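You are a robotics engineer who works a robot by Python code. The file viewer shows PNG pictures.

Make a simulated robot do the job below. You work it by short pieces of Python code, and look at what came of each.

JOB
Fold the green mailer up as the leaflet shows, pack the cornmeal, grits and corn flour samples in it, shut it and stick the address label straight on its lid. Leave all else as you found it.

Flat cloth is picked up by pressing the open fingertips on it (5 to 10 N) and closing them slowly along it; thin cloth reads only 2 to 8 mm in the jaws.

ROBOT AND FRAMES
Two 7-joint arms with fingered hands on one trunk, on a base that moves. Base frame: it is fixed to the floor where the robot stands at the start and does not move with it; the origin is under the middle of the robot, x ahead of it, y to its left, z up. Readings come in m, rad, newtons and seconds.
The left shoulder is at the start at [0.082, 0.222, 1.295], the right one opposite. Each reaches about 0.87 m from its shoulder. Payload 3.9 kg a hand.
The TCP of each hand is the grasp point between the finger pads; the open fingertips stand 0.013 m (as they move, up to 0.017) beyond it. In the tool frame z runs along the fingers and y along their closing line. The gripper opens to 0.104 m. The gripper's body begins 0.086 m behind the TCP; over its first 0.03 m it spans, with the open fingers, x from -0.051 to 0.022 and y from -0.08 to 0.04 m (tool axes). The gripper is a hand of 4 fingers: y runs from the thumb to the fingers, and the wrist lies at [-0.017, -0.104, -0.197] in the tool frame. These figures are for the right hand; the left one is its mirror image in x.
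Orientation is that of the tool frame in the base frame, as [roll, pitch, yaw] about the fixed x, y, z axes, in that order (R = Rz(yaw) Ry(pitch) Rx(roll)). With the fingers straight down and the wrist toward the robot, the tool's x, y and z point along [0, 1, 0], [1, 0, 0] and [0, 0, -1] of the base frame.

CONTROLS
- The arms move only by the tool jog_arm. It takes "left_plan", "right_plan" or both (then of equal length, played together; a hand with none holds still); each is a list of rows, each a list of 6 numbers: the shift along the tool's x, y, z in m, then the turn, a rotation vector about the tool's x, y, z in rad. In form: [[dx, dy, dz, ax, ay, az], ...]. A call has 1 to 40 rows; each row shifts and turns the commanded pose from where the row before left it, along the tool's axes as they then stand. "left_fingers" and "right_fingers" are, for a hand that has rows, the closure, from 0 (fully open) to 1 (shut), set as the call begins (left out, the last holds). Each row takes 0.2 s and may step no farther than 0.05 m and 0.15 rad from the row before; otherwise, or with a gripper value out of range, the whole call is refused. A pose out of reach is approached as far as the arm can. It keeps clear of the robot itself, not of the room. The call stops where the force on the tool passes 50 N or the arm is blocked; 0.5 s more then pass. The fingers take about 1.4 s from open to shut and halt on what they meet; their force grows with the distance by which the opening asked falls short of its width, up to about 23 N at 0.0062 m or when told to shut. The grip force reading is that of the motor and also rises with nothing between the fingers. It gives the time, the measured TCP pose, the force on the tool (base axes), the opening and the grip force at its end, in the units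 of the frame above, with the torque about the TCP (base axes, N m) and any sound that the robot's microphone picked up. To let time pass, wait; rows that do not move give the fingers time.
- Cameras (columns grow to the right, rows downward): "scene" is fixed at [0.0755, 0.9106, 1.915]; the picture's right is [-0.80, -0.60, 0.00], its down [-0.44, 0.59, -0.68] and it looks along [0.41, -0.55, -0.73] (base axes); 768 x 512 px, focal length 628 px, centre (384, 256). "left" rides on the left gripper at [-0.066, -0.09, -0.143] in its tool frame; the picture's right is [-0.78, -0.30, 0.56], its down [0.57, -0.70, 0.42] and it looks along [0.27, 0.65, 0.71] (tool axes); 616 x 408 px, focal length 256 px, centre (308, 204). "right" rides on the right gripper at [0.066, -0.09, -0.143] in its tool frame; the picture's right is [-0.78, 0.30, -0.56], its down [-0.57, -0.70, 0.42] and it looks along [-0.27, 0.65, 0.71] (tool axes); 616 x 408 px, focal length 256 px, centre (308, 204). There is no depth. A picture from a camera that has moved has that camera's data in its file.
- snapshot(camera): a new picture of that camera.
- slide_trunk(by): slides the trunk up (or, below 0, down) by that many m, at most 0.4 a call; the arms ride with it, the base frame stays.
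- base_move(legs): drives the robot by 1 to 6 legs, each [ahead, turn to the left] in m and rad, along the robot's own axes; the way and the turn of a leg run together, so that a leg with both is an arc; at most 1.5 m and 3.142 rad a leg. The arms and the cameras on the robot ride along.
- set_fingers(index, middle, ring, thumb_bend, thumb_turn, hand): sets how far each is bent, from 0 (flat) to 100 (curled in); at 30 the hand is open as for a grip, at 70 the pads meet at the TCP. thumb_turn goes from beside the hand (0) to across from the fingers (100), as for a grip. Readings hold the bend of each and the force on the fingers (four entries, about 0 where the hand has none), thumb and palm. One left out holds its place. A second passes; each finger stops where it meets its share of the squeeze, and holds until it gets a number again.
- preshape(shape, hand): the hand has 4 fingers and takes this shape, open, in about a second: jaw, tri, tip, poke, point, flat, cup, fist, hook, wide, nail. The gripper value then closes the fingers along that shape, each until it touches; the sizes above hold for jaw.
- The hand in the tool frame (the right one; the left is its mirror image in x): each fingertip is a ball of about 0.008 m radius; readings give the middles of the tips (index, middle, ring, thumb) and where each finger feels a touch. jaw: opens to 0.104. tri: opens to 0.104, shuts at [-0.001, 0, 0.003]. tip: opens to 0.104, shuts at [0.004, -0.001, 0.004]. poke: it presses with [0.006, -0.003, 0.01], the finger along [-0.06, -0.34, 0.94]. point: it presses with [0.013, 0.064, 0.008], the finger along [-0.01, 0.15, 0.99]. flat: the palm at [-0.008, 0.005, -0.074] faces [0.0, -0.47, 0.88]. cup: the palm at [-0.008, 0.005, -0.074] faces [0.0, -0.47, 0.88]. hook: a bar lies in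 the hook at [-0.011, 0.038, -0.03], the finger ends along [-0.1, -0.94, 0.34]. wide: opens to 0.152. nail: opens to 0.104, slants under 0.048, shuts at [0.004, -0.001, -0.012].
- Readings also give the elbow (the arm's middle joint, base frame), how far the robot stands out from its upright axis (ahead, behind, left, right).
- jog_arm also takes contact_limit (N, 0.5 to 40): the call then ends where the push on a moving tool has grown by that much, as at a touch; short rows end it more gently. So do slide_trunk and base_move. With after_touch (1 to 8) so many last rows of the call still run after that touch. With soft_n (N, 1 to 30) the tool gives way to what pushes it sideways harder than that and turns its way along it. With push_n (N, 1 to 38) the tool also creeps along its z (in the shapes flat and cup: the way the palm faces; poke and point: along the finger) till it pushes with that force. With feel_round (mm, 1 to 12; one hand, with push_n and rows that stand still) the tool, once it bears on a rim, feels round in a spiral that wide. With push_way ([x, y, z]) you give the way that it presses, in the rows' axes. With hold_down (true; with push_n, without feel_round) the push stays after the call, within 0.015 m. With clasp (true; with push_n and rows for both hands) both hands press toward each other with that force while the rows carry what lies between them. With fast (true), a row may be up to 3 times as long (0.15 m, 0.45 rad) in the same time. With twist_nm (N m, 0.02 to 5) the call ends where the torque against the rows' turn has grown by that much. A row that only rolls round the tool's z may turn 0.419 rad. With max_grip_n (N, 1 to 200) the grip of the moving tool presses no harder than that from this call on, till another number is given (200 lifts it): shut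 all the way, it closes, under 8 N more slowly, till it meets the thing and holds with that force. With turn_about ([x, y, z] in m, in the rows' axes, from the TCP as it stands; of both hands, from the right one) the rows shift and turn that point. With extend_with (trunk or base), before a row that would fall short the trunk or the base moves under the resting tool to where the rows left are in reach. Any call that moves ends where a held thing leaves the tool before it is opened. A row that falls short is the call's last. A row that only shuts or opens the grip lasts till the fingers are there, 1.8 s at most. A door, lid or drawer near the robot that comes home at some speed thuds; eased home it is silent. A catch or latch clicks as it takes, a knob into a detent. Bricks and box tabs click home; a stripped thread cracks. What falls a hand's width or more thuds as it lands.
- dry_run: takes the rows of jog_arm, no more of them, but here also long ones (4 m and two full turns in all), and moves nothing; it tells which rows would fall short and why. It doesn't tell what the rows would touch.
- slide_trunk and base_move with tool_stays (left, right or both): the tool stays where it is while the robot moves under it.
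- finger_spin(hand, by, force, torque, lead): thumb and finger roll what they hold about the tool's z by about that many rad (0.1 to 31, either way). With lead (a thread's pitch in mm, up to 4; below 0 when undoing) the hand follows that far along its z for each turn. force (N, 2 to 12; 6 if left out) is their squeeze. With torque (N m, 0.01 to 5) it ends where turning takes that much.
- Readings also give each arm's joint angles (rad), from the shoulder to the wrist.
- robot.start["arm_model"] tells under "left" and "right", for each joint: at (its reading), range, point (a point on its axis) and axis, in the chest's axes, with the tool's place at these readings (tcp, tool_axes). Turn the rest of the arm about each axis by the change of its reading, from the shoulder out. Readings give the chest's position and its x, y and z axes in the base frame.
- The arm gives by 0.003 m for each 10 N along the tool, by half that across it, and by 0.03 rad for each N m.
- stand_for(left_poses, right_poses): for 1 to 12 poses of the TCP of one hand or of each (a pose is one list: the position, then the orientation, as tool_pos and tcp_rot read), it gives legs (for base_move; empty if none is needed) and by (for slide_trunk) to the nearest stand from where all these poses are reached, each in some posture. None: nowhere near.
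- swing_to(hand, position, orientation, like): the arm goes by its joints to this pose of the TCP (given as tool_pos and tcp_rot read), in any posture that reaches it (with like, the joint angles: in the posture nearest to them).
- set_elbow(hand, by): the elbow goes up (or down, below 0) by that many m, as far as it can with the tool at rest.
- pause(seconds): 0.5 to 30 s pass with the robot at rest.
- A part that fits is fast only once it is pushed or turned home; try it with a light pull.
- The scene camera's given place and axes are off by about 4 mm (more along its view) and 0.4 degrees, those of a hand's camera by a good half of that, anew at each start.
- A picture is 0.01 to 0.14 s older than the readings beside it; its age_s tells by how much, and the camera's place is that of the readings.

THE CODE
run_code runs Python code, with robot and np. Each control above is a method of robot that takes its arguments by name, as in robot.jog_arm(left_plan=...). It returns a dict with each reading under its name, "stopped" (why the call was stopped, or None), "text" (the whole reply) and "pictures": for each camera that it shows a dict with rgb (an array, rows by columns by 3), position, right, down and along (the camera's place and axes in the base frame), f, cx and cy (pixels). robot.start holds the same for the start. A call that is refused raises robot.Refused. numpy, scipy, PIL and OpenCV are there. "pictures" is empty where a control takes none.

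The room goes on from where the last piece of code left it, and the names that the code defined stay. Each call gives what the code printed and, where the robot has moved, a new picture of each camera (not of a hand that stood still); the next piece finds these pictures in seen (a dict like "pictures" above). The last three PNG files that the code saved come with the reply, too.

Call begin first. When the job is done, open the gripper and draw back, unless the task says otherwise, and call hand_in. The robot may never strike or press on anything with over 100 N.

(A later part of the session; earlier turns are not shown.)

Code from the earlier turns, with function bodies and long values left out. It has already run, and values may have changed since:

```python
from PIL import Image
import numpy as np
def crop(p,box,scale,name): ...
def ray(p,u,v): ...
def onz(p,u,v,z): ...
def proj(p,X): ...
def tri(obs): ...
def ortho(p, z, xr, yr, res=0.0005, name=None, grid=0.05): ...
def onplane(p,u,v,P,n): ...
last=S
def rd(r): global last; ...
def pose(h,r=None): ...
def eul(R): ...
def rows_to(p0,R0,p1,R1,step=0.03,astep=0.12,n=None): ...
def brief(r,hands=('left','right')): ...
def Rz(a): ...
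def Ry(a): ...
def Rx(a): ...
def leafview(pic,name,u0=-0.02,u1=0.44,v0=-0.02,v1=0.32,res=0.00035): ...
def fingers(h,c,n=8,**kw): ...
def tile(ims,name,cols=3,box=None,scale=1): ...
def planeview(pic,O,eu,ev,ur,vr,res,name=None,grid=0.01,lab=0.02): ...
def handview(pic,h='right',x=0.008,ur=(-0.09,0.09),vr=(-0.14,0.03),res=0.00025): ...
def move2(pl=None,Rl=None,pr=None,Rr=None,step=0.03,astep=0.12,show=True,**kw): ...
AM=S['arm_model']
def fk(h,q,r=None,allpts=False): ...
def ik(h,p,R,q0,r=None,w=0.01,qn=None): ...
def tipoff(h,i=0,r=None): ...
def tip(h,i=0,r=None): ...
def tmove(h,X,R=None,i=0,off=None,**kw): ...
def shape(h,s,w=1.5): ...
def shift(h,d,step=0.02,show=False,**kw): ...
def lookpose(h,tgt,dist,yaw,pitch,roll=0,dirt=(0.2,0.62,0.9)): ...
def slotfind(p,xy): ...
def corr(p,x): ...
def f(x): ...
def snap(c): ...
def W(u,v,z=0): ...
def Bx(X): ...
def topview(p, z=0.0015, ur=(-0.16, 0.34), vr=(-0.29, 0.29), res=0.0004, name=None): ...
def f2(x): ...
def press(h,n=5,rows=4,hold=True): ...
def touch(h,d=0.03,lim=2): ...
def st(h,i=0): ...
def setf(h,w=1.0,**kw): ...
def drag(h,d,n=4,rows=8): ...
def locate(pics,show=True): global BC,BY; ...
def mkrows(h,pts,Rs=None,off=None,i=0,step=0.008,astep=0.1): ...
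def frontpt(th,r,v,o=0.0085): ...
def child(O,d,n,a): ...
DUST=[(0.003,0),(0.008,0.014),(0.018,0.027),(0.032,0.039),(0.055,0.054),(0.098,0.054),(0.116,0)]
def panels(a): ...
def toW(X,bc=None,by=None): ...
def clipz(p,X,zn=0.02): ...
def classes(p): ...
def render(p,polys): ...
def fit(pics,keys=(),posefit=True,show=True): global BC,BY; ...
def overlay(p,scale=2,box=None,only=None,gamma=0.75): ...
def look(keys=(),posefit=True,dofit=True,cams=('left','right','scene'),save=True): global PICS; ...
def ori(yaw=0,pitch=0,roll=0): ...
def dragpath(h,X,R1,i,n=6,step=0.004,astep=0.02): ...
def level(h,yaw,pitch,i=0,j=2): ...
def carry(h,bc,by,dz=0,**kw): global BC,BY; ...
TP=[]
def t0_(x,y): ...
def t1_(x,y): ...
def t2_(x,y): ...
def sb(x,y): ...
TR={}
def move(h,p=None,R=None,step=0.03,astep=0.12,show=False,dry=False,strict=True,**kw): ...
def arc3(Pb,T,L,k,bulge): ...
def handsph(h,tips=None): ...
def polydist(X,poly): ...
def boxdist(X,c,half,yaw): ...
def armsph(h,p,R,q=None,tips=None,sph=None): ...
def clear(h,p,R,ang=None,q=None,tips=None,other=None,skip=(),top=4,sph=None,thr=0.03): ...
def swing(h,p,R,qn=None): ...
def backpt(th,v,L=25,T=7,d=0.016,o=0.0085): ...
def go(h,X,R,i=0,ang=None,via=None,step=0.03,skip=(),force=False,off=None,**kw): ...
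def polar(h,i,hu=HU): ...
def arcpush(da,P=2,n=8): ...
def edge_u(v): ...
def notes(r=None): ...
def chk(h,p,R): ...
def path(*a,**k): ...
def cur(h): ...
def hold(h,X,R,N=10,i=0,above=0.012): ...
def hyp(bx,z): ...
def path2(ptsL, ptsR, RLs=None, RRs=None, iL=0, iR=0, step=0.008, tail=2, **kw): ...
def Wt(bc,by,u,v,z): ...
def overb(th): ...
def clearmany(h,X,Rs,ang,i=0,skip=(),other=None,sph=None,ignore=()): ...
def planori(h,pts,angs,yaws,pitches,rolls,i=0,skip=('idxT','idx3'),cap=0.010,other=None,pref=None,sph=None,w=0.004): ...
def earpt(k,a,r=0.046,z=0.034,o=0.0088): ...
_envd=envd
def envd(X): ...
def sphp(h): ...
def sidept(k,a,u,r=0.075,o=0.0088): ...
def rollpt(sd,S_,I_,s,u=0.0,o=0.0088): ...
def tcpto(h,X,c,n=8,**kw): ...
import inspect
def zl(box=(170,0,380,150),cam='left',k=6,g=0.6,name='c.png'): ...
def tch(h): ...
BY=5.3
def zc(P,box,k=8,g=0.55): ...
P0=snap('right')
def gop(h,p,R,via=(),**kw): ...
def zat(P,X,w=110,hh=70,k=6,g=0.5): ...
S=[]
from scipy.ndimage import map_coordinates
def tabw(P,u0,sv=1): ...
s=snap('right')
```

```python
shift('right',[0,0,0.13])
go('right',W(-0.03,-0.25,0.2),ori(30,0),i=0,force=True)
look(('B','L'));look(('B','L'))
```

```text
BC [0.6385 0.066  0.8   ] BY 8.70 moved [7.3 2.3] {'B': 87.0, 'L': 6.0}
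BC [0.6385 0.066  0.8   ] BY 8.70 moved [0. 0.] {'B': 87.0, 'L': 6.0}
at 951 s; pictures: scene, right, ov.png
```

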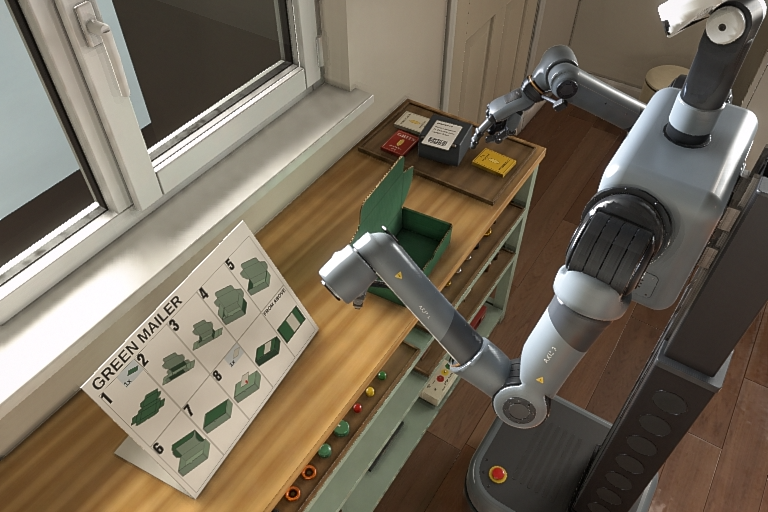

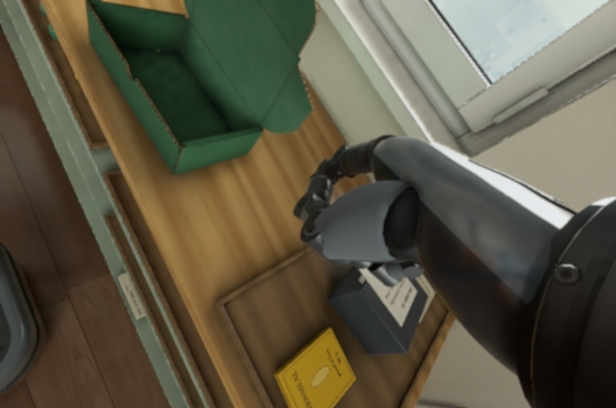

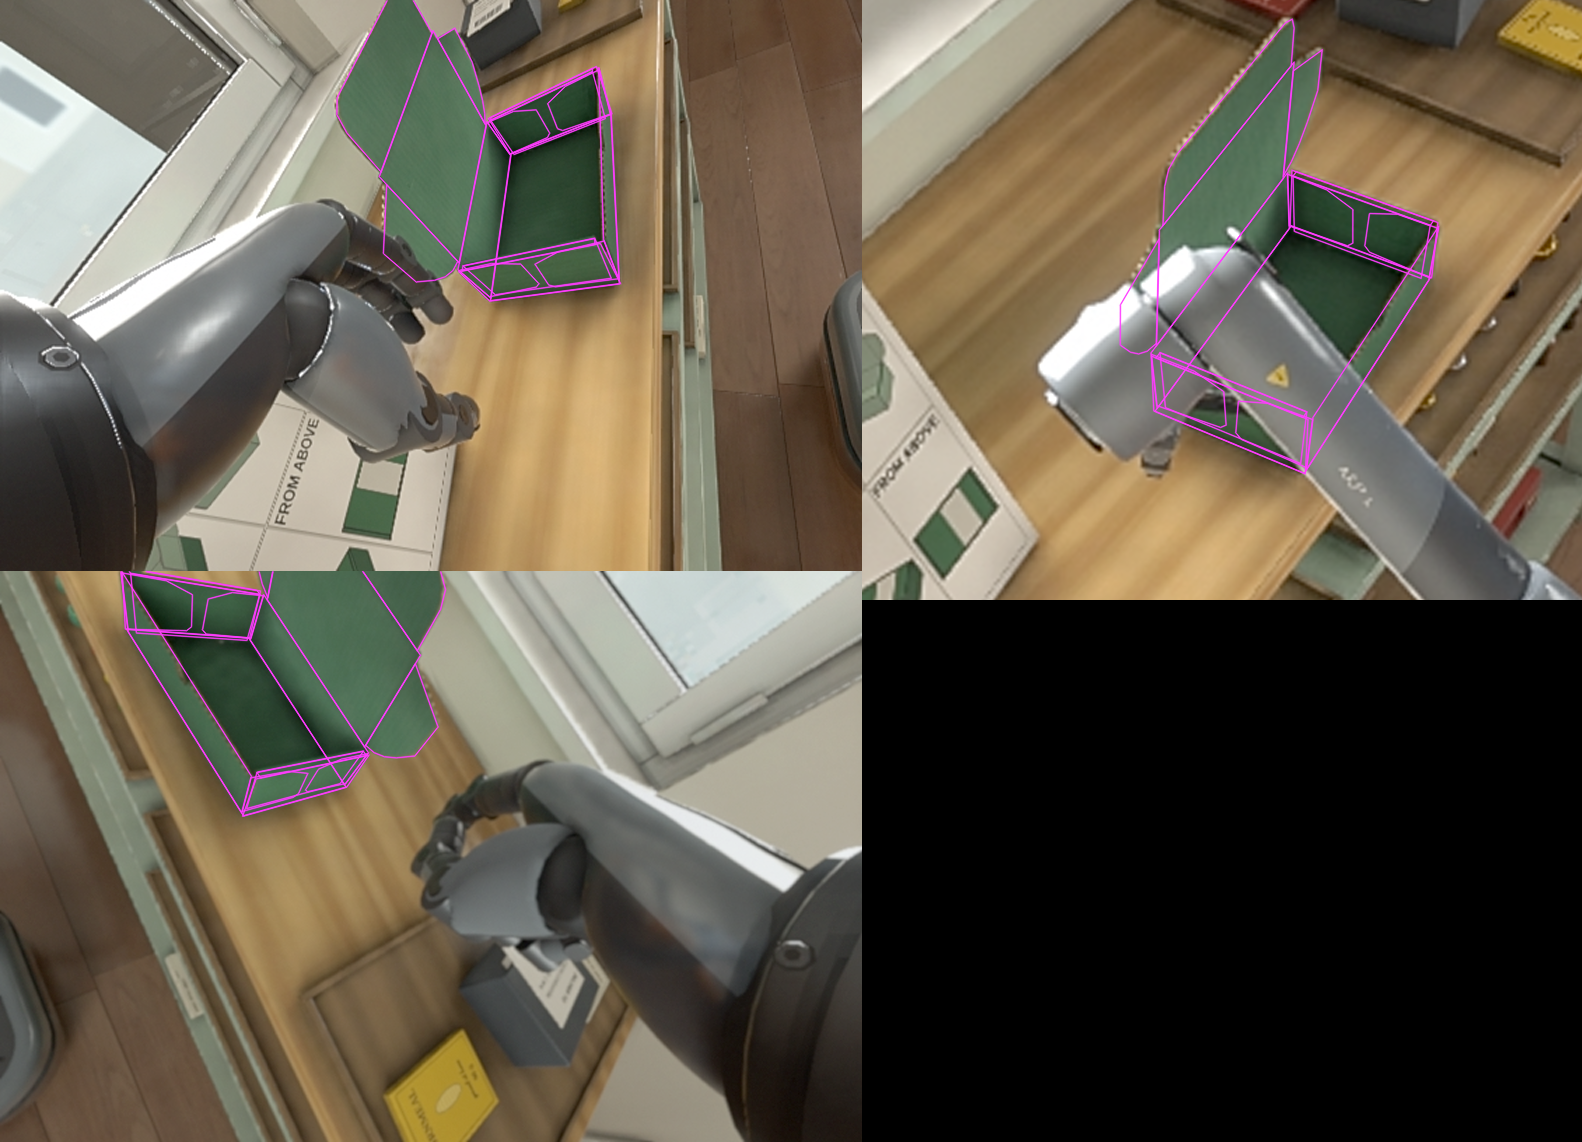

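```python
print(TR); print(DUST)
for i,p in enumerate(TP): print(i,np.round(p['position'],3))
ortho(PICS['scene'],0.819,(0.55,1.06),(-0.56,-0.16),0.0005,'a.png')
ortho(TP[1],0.819,(0.55,1.06),(-0.56,-0.16),0.0005,'b.png')
ortho(TP[2],0.819,(0.55,1.06),(-0.56,-0.16),0.0005,'c.png')
```

```text
{'labTL': array([ 0.84073585, -0.36853319,  0.88557501]), 'labTR': array([ 0.76836818, -0.38659136,  0.8826319 ]), 'labBR': array([ 0.74415329, -0.27547588,  0.88014259]), 'labBL': array([ 0.81961339, -0.25931823,  0.88092183]), 'dTL': array([ 0.86726604, -0.38895275,  0.88176947]), 'dTR': array([ 0.75396443, -0.41868193,  0.87685852]), 'dBR': array([ 0.73033964, -0.31276719,  0.88104792]), 'dbot': array([ 0.72939013, -0.31168774,  0.81196305]), 'gr1': array([ 0.95196414, -0.34209411,  0.82027421]), 'gr2': array([ 0.94431851, -0.24377902,  0.81781498]), 'gr3': array([ 0.87239044, -0.2506462 ,  0.8185508 ]), 'cf1': array([ 0.98818348, -0.43067657,  0.82233563]), 'cf2': array([ 0.9828498 , -0.3599218 ,  0.81717946]), 'tray1': array([ 1.03965094, -0.51108733,  0.80277456])}
[(0.003, 0), (0.008, 0.014), (0.018, 0.027), (0.032, 0.039), (0.055, 0.054), (0.098, 0.054), (0.116, 0)]
0 [ 0.683 -0.255  1.104]
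1 [ 0.724 -0.13   1.109]
2 [ 0.646 -0.145  1.108]
3 [0.075 0.909 1.915]
at 951 s; pictures: a.png, b.png, c.png
```

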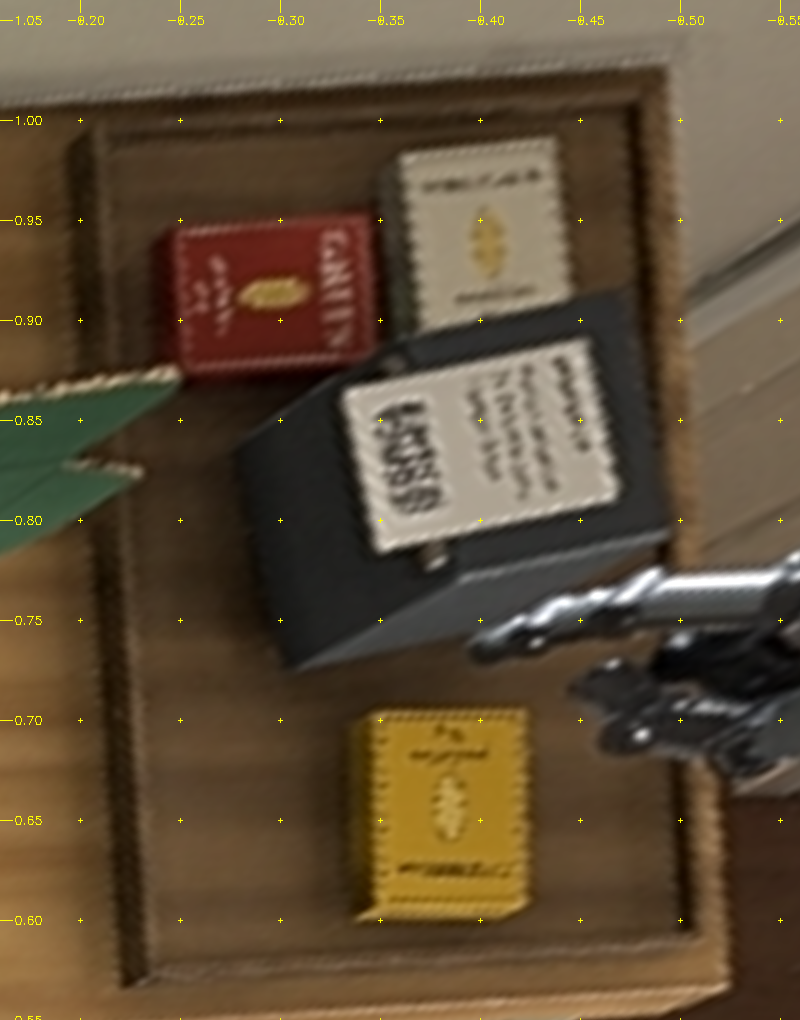

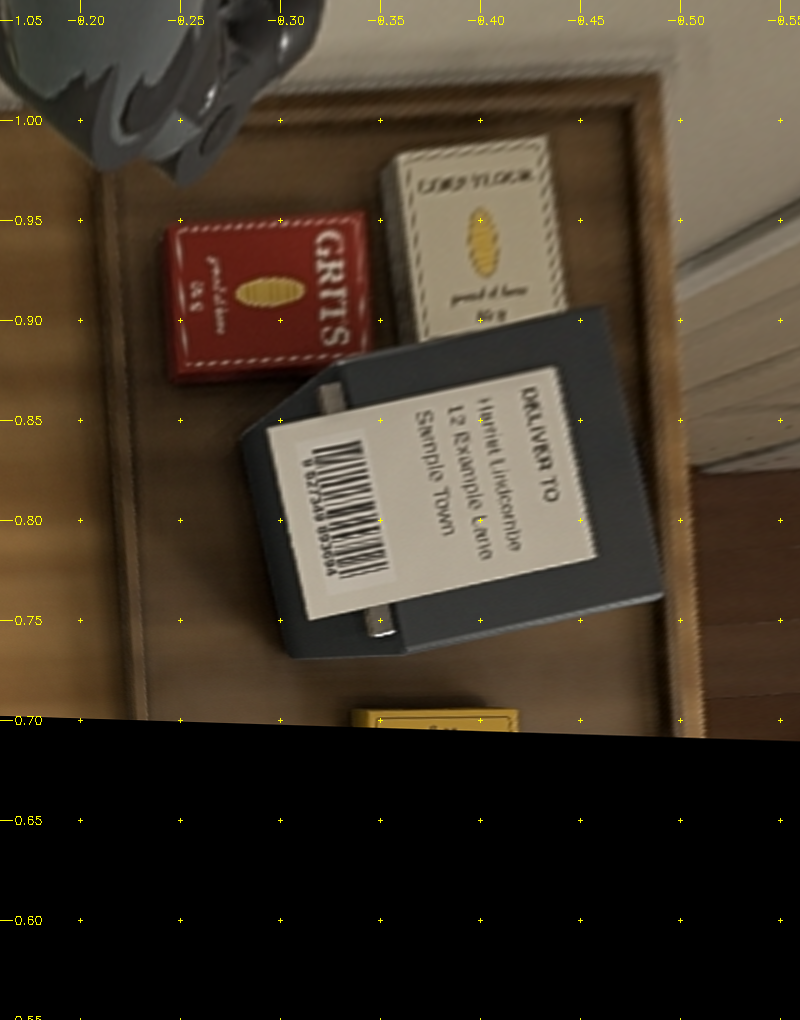

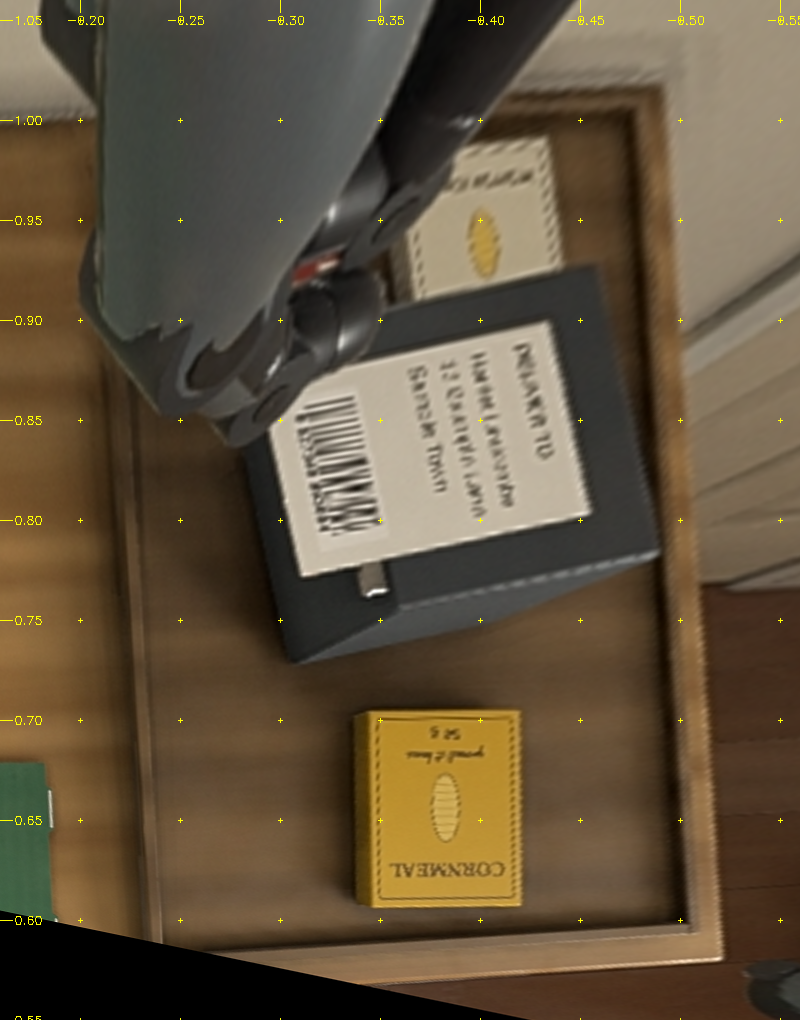

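```python
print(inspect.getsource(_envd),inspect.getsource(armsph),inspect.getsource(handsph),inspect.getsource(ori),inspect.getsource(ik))
SAM={'meal':((0.656,-0.3825),0.3),'grits':((0.913,-0.297),93.5),'flour':((0.939,-0.402),5.5)}
def orib(yaw,pitch=0,roll=0): return ori(yaw-BY,pitch,roll)
G={'meal':(np.array([0.648,-0.3825,0.818]),orib(90.3)),'grits':(np.array([0.9125,-0.285,0.818]),orib(3.5)),'flour':(np.array([0.931,-0.403,0.818]),orib(95.5))}
pl=(W(0.004,0,0.03),ori(90))
PP=[list(p)+list(eul(R)) for p,R in list(G.values())+[pl]]+[list(p+[0,0,0.12])+list(eul(R)) for p,R in list(G.values())+[pl]]
r=robot.stand_for(right_poses=[[float(x) for x in p] for p in PP]);print(r['text'])
```

```text
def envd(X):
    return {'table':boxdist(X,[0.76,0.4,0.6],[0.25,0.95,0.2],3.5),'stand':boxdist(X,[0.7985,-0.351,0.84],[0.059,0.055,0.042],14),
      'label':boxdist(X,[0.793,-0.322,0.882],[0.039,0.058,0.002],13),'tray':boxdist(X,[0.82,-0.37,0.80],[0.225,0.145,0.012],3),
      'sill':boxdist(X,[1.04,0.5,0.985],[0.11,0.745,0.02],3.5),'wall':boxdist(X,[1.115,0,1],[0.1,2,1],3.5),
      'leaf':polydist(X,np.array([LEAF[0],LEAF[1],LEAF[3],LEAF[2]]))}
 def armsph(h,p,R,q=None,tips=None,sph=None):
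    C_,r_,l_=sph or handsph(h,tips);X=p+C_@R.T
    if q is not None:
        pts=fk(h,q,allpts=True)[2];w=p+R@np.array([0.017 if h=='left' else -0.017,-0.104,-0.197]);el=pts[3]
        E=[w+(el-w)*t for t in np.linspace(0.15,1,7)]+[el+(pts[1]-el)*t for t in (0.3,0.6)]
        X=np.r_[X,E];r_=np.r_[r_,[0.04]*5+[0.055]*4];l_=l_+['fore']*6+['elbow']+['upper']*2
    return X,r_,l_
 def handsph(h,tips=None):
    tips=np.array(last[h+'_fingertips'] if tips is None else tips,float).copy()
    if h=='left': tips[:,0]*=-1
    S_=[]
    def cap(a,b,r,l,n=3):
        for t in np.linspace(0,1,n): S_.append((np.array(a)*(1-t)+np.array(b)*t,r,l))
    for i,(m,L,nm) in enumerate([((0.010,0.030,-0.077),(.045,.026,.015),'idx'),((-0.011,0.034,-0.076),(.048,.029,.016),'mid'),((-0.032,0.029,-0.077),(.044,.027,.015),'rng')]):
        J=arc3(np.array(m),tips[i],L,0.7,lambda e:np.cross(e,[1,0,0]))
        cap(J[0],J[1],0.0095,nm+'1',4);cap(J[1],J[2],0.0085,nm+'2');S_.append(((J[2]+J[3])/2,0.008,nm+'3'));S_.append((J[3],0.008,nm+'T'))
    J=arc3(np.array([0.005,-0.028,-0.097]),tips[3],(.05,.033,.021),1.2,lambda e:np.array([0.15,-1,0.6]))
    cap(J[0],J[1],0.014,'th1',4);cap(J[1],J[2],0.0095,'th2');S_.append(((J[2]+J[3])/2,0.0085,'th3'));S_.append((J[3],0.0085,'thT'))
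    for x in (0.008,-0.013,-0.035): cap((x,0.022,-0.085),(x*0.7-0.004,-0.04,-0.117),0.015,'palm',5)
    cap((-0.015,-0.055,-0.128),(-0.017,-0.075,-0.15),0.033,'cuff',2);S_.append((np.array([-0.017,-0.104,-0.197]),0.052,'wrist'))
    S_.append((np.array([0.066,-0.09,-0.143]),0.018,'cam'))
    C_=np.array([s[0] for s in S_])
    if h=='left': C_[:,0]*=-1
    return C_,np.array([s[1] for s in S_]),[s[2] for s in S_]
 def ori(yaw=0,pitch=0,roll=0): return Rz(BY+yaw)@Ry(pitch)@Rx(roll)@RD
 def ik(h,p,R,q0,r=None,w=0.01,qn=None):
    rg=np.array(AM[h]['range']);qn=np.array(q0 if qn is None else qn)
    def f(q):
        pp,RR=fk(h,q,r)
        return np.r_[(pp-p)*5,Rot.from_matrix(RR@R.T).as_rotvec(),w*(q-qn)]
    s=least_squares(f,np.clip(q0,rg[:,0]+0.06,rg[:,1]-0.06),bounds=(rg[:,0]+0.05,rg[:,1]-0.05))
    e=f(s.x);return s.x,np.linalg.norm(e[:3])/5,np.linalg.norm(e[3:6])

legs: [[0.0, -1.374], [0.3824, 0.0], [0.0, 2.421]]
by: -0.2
at 951 s; pictures: scene
```

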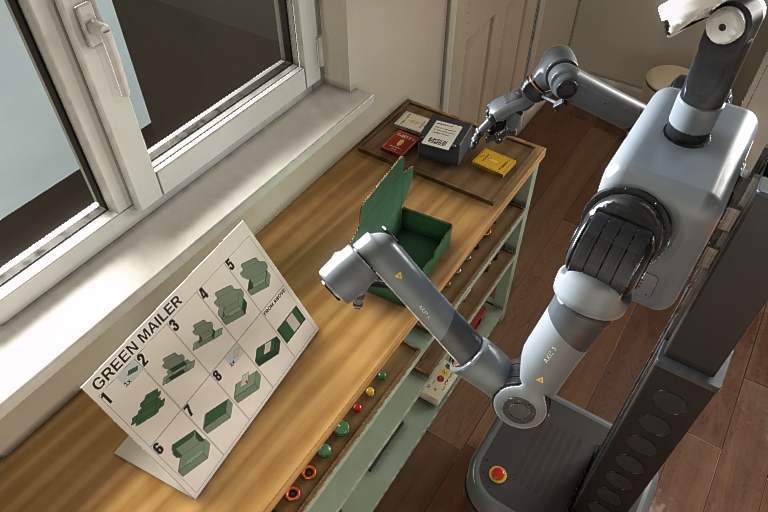

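```python
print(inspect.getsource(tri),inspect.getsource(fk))
def redspot(P,box):
    a=P['rgb'].astype(int);m=(a[...,0]>150)&(a[...,1]<70)&(a[...,2]<80)
    mm=np.zeros_like(m);mm[box[1]:box[3],box[0]:box[2]]=1;ys,xs=np.nonzero(m&mm);return xs.mean(),ys.mean()
a=redspot(S[2],(10,180,70,230));b=redspot(PICS['scene'],(480,455,520,495));print(a,b)
print(robot.start['stands out'],last['stands out'])
```

```text
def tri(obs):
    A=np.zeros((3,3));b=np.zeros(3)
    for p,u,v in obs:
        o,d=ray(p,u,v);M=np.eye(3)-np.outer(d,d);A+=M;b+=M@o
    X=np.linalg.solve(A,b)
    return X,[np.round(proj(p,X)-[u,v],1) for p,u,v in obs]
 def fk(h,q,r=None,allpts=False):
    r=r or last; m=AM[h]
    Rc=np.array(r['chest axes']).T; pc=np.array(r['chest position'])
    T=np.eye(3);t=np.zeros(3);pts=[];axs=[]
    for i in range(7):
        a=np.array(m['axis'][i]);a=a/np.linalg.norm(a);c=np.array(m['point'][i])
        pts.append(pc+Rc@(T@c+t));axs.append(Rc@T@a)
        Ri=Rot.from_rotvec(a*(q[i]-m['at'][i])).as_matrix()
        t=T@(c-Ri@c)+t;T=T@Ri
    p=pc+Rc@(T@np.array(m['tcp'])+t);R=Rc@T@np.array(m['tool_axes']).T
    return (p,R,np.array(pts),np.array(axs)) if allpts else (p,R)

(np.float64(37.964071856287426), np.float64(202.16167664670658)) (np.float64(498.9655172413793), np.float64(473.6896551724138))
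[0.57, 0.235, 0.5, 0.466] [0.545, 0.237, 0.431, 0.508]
at 951 s; pictures: none, as the robot has not moved
```

```python
X,e=tri([(S[2],*a),(PICS['scene'],*b)]);print(X,e,last['robot x, y, heading'])
ortho(PICS['scene'],X[2]-0.01,(-0.1,0.65),(-0.45,0.45),0.001,'a.png')
ortho(S[2],X[2]-0.01,(-0.1,0.65),(-0.45,0.45),0.001,'b.png')
```

```text
[0.26125521 0.1309854  0.2520668 ] [array([-2.1,  0.2]), array([-1.2,  0. ])] [0.1233, 0.0048, 0.065]
at 951 s; pictures: a.png, b.png
```

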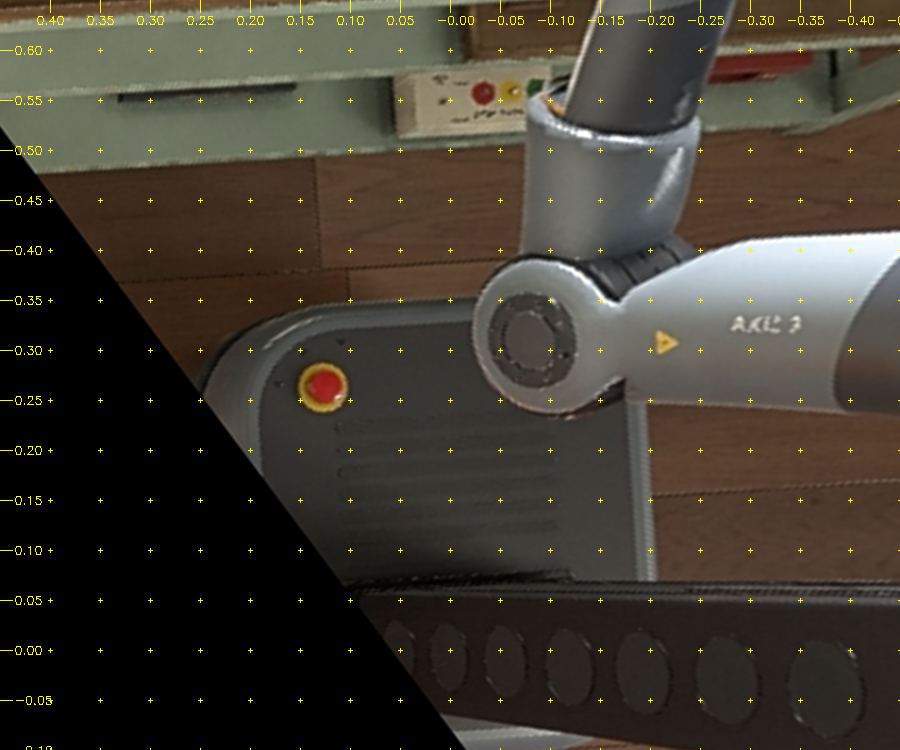

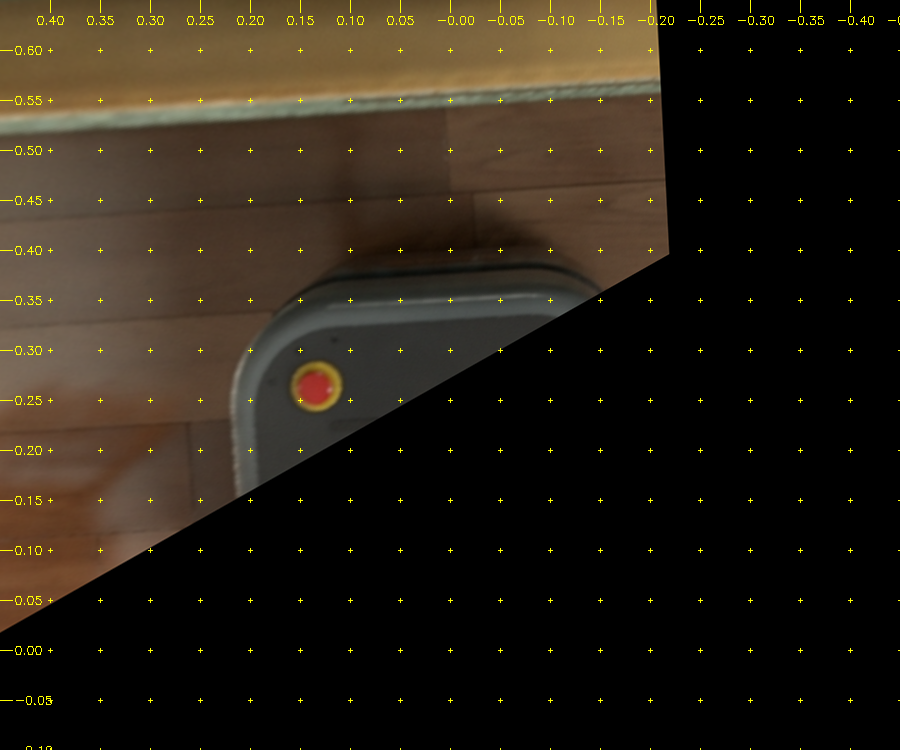

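```python
def fake(x,y,hd,z):
    c,s=np.cos(hd),np.sin(hd)
    return {'chest axes':[[c,s,0],[-s,c,0],[0,0,1]],'chest position':[x,y,z]}
qR=np.array([0.382,0.578,-0.599,1.735,1.196,-1.283,-0.92])
print(np.round(AM['right']['range'],2))
def trystand(x,y,hd,z,poses,h='right',q0=qR):
    r=fake(x,y,hd,z);out=[];rg=np.array(AM[h]['range'])
    for p,R in poses:
        q,e1,e2=ik(h,p,R,q0,r)
        el=fk(h,q,r,True)[2][3]
        out.append('%s q4=%.2f m=%.2f el=%.2f,%.2f'%('ok' if e1<0.002 and e2<0.02 else 'NO%.3f'%e1,q[3],min((q-rg[:,0]).min(),(rg[:,1]-q).min()),el[0],el[2]))
    return out
poses=list(G.values())+[pl]
for stn in ((0.123,0.005,0.065,1.265),(0.26,-0.2,0.06,1.2),(0.26,-0.25,0.06,1.15),(0.26,-0.2,0.35,1.2),(0.26,-0.25,0.35,1.2),(0.255,-0.3,0.6,1.2),(0.255,-0.2,0.6,1.15),(0.255,-0.1,0.4,1.15),(0.25,0.0,0.3,1.1)):
    print(stn,trystand(*stn,poses))
```

```text
[[-1.15  2.97]
 [-0.4   2.57]
 [-2.57  2.57]
 [ 0.03  2.51]
 [-2.86  2.86]
 [-2.01  2.01]
 [-3.    3.  ]]
(0.123, 0.005, 0.065, 1.265) ['ok q4=1.23 m=0.50 el=0.33,1.10', 'NO0.003 q4=0.36 m=0.32 el=0.49,1.15', 'NO0.092 q4=0.36 m=0.33 el=0.48,1.18', 'ok q4=1.47 m=0.73 el=0.40,1.05']
(0.26, -0.2, 0.06, 1.2) ['ok q4=2.25 m=0.27 el=0.34,1.00', 'ok q4=1.51 m=0.62 el=0.50,0.95', 'ok q4=0.69 m=0.51 el=0.61,1.09', 'ok q4=1.52 m=0.33 el=0.52,0.97']
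(0.26, -0.25, 0.06, 1.15) ['ok q4=2.36 m=0.15 el=0.37,0.95', 'ok q4=1.53 m=0.59 el=0.52,0.92', 'ok q4=0.95 m=0.48 el=0.61,1.03', 'ok q4=1.40 m=0.21 el=0.54,0.96']
(0.26, -0.2, 0.35, 1.2) ['ok q4=2.37 m=0.14 el=0.33,1.00', 'ok q4=1.77 m=0.70 el=0.50,0.93', 'ok q4=1.18 m=0.51 el=0.61,1.05', 'ok q4=1.80 m=0.59 el=0.55,0.95']
(0.26, -0.25, 0.35, 1.2) ['ok q4=2.41 m=0.10 el=0.35,0.99', 'ok q4=1.71 m=0.68 el=0.51,0.93', 'ok q4=1.24 m=0.55 el=0.61,1.04', 'ok q4=1.62 m=0.47 el=0.56,0.96']
(0.255, -0.3, 0.6, 1.2) ['NO0.005 q4=2.46 m=0.05 el=0.53,1.23', 'ok q4=1.82 m=0.67 el=0.52,0.92', 'ok q4=1.44 m=0.60 el=0.62,1.04', 'ok q4=1.67 m=0.59 el=0.59,0.96']
(0.255, -0.2, 0.6, 1.15) ['NO0.005 q4=2.46 m=0.05 el=0.35,1.08', 'ok q4=2.01 m=0.50 el=0.51,0.87', 'ok q4=1.40 m=0.40 el=0.61,1.00', 'ok q4=2.10 m=0.42 el=0.59,0.90']
(0.255, -0.1, 0.4, 1.15) ['ok q4=2.31 m=0.21 el=0.32,0.94', 'ok q4=1.92 m=0.59 el=0.49,0.89', 'ok q4=1.05 m=0.35 el=0.61,1.04', 'ok q4=2.21 m=0.30 el=0.55,0.90']
(0.25, 0.0, 0.3, 1.1) ['ok q4=2.09 m=0.05 el=0.34,0.91', 'ok q4=1.87 m=0.57 el=0.49,0.87', 'NO0.004 q4=0.37 m=0.22 el=0.65,1.07', 'ok q4=2.40 m=0.11 el=0.52,0.88']
at 951 s; pictures: none, as the robot has not moved
```

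```python
shape('right','jaw',0.5);fingers('right',0.14,8)
print(last['right_fingertips'],last['right_finger_gap'])
sph=handsph('right')
for u in (-0.005,-0.012,-0.018):
  for v in (0,-0.015):
    for z in (0.016,0.045,0.09):
        p=W(u,v,z);R=ori(90);q,e1,e2=ik('right',p,R,qR)
        print(u,v,z,round(e1,3),clear('right',p,R,None,q,other=cur('left'),sph=sph,thr=0.015))
pG=np.array([0.656-0.016,-0.3835,0.818]);RG=orib(90.3)
gop('right',pG+[0,0,0.045],RG,via=[pG+[0,0,0.16]])
print(np.round(last['right_joint angles'],2),last['right_elbow'])
P=snap('right');Image.fromarray(zc(P,(150,80,480,400),4,0.8)).save('c.png')
```

```text
[[0.0123, 0.0517, 0.0032], [-0.0103, 0.0525, 0.0033], [-0.0344, 0.0528, -0.0004], [0.0, -0.0539, 0.0024]] 0.0883
-0.005 0 0.016 0.0 T-wrist:-5 L-wrist:2 floor-midT:3 table-midT:5
-0.005 0 0.045 0.0 T-wrist:-5
-0.005 0 0.09 0.0 T-cuff:12
-0.005 -0.015 0.016 0.0 T-wrist:-1 floor-midT:3 L-wrist:4 table-midT:5
-0.005 -0.015 0.045 0.0 T-wrist:0
-0.005 -0.015 0.09 0.0 T-cuff:13
-0.012 0 0.016 0.0 T-wrist:2 floor-midT:3 table-midT:5 L-wrist:8
-0.012 0 0.045 0.0 T-wrist:2
-0.012 0 0.09 0.0 
-0.012 -0.015 0.016 0.0 floor-midT:3 table-midT:5 T-wrist:5 L-wrist:10
-0.012 -0.015 0.045 0.0 T-wrist:6
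-0.012 -0.015 0.09 0.0 
-0.018 0 0.016 0.0 floor-midT:3 table-midT:5 T-wrist:8 L-wrist:14
-0.018 0 0.045 0.0 T-wrist:8
-0.018 0 0.09 0.0 
-0.018 -0.015 0.016 0.0 floor-midT:3 table-midT:5 T-wrist:11
-0.018 -0.015 0.045 0.0 T-wrist:12
-0.018 -0.015 0.09 0.0 
[ 0.21  0.87 -0.03  1.41  1.51 -1.62 -1.51] [0.3107, -0.4285, 1.09]
at 957 s; pictures: scene, right, c.png
```

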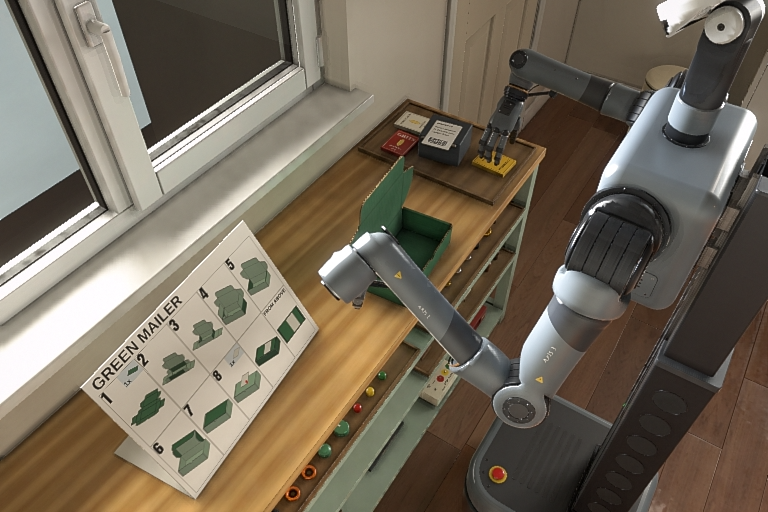

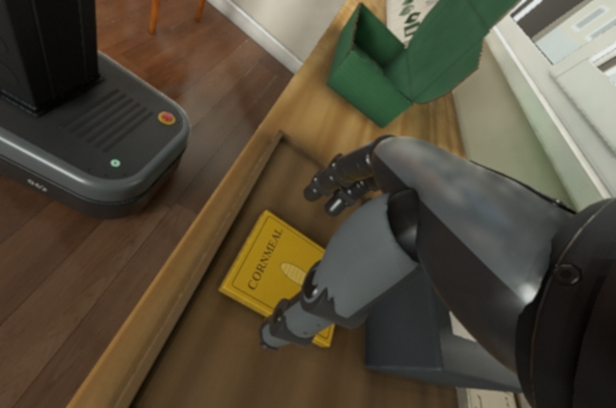

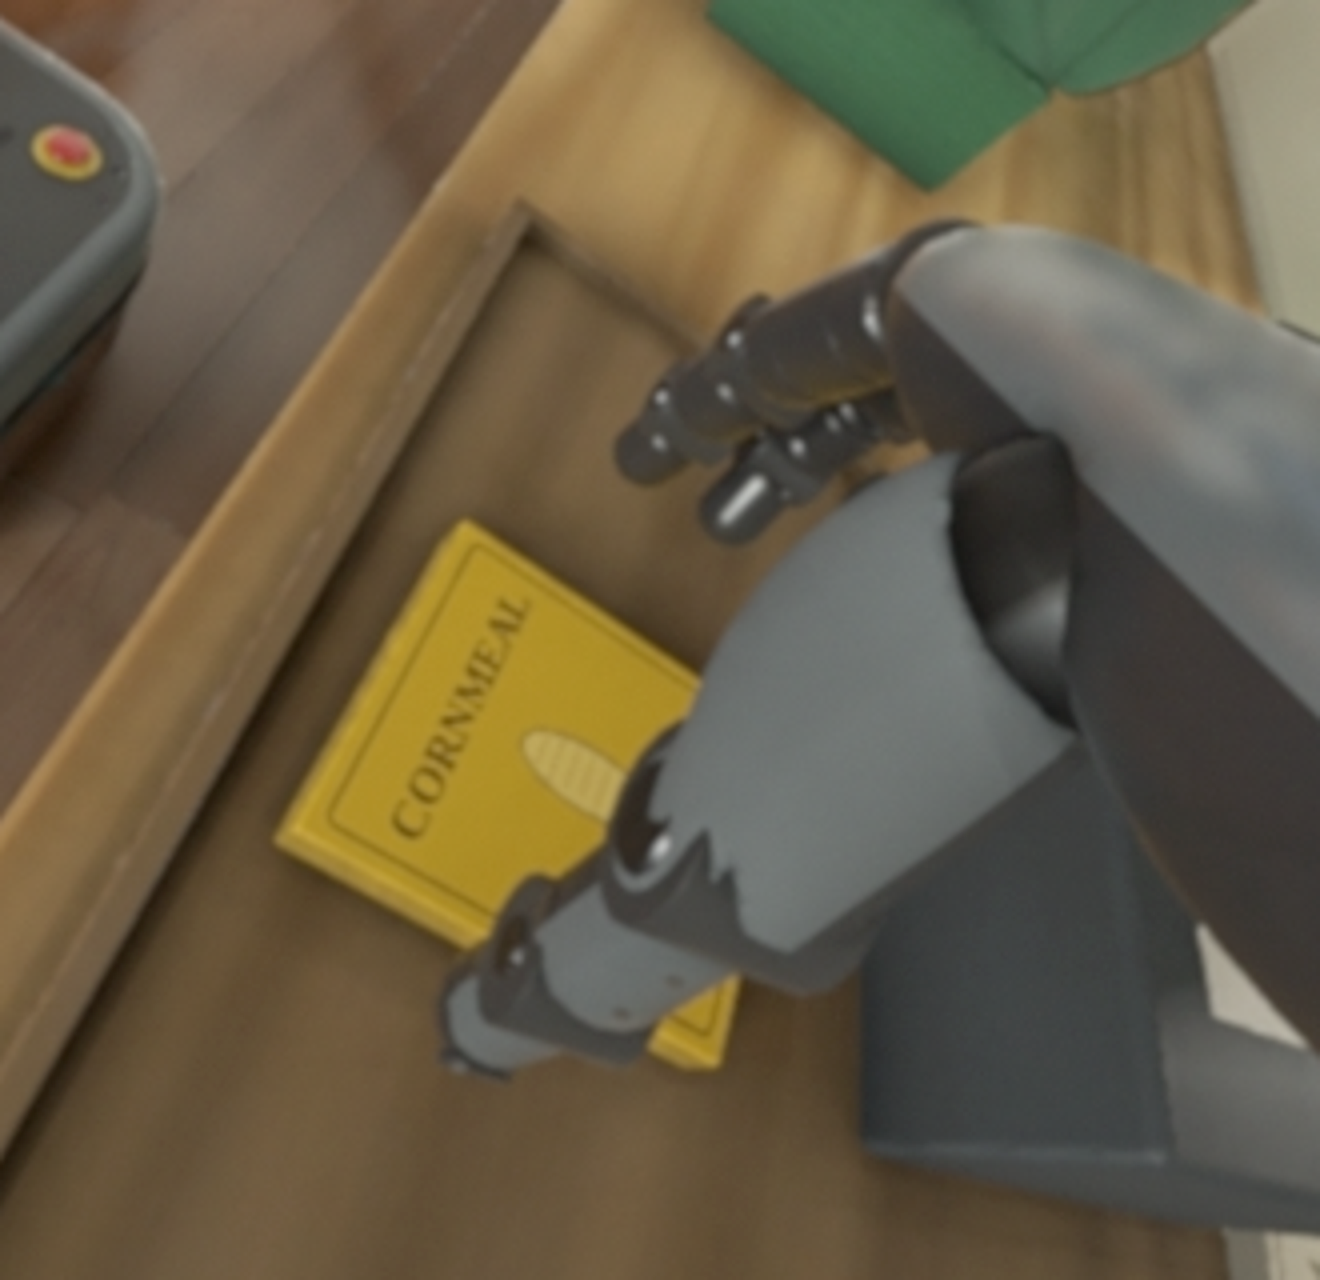

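```python
for px in ((267,210),(225,286.3),(219,290.5),(329.5,346.5)): print(np.round(onz(P,*px,0.819),4),np.round(onz(P,*px,0.806),4))
gop('right',pG+[0,0,0.012],RG)
touch('right',0.02,2);print(np.round(pose('right')[0],4),last['right_wrist_force'],last['right_finger forces'],last['stopped'])
for i in range(4):print(np.round(tip('right',i),4))
```

```text
[ 0.6084 -0.3467  0.819 ] [ 0.6108 -0.3375  0.806 ]
[ 0.6095 -0.4211  0.819 ] [ 0.612  -0.4171  0.806 ]
[ 0.6073 -0.4256  0.819 ] [ 0.6097 -0.4218  0.806 ]
[ 0.7076 -0.421   0.819 ] [ 0.7169 -0.4169  0.806 ]
[ 0.6403 -0.3835  0.8203] [0.1, 0.1, 0.4] [0.0, 0.4, 0.0, 0.0, 0.0, 0.0] stopped in row 7 (right hand): the force on the tool changed by as much as was asked; the commanded pose now lies on the row's line, as far along as the tool got
[ 0.6281 -0.3318  0.817 ]
[ 0.6507 -0.331   0.8169]
[ 0.6748 -0.3308  0.8205]
[ 0.6402 -0.4374  0.818 ]
at 960 s; pictures: scene, right
```

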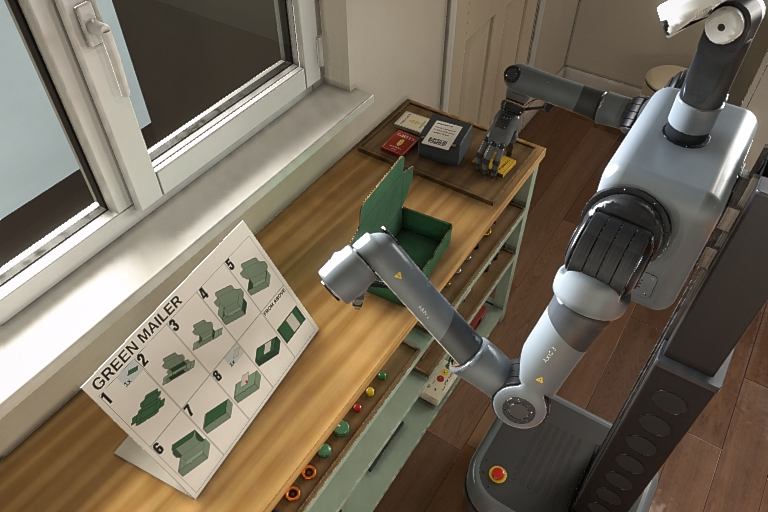

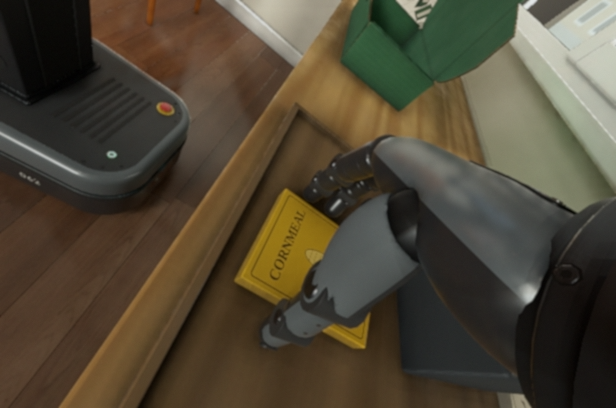

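```python
def tchb(h):
    p,R=pose(h)
    for i,t in enumerate(last.get(h+'_touch',[])):
        if isinstance(t,(list,tuple)): print(' touch',i,np.round(p+R@np.array(t),4),'tip',np.round(tip(h,i),4),last[h+'_finger forces'][i if i<3 else 4])
fingers('right',1.0,8,max_grip_n=12);notes();tchb('right');print(last['right_finger_gap'],last['right_mean force'])
shift('right',[0,0,0.02],step=0.004);notes();rd(robot.pause(seconds=0.6));tchb('right');print(last['right_finger_gap'],last.get('right_mean force'))
```

```text
touch 0 [ 0.6294 -0.3472  0.8161] tip [ 0.6283 -0.3425  0.8158] 6.8
 touch 1 [ 0.6511 -0.3479  0.8149] tip [ 0.6504 -0.3413  0.8166] 3.4
 touch 2 [ 0.6723 -0.3471  0.8194] tip [ 0.6727 -0.3412  0.82  ] 1.8
 touch 3 [ 0.6397 -0.4222  0.8175] tip [ 0.6403 -0.429   0.8182] 11.9
0.0714 [0.11, -0.11, 0.64]
 touch 0 [ 0.6289 -0.3457  0.8371] tip [ 0.6281 -0.3407  0.8367] 7.0
 touch 1 [ 0.6504 -0.3453  0.8374] tip [ 0.6502 -0.3395  0.8375] 3.0
 touch 2 [ 0.6727 -0.3446  0.8401] tip [ 0.6725 -0.3394  0.8409] 1.5
 touch 3 [ 0.6382 -0.4207  0.839 ] tip [ 0.6382 -0.4266  0.8373] 11.7
0.0713 [-0.06, 0.15, -0.58]
at 965 s; pictures: scene, right
```

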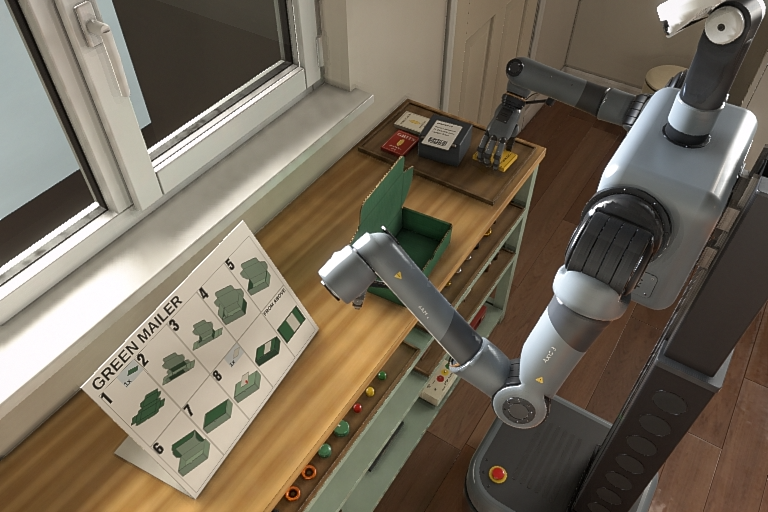

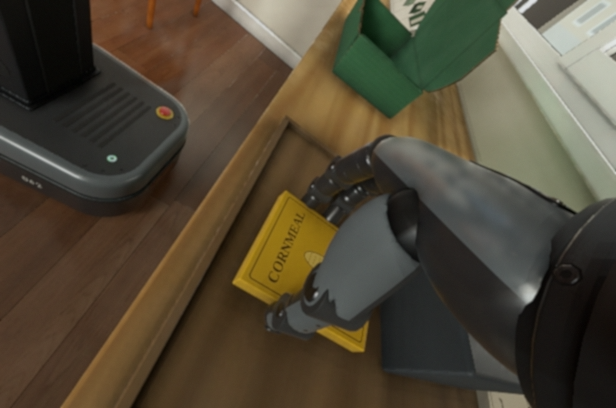

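```python
shift('right',[0,0,0.075],step=0.012)
Rp=ori(90)
gop('right',W(-0.016,-0.008,0.11),Rp,via=[W(-0.02,-0.25,0.115)],step=0.02);notes()
print(last['right_finger_gap'])
look(('L',))
```

```text
0.0712
BC [0.639 0.066 0.8  ] BY 9.30 moved [ 0.5 -0.1] {'L': 6.0}
at 972 s; pictures: scene, right, ov.png
```

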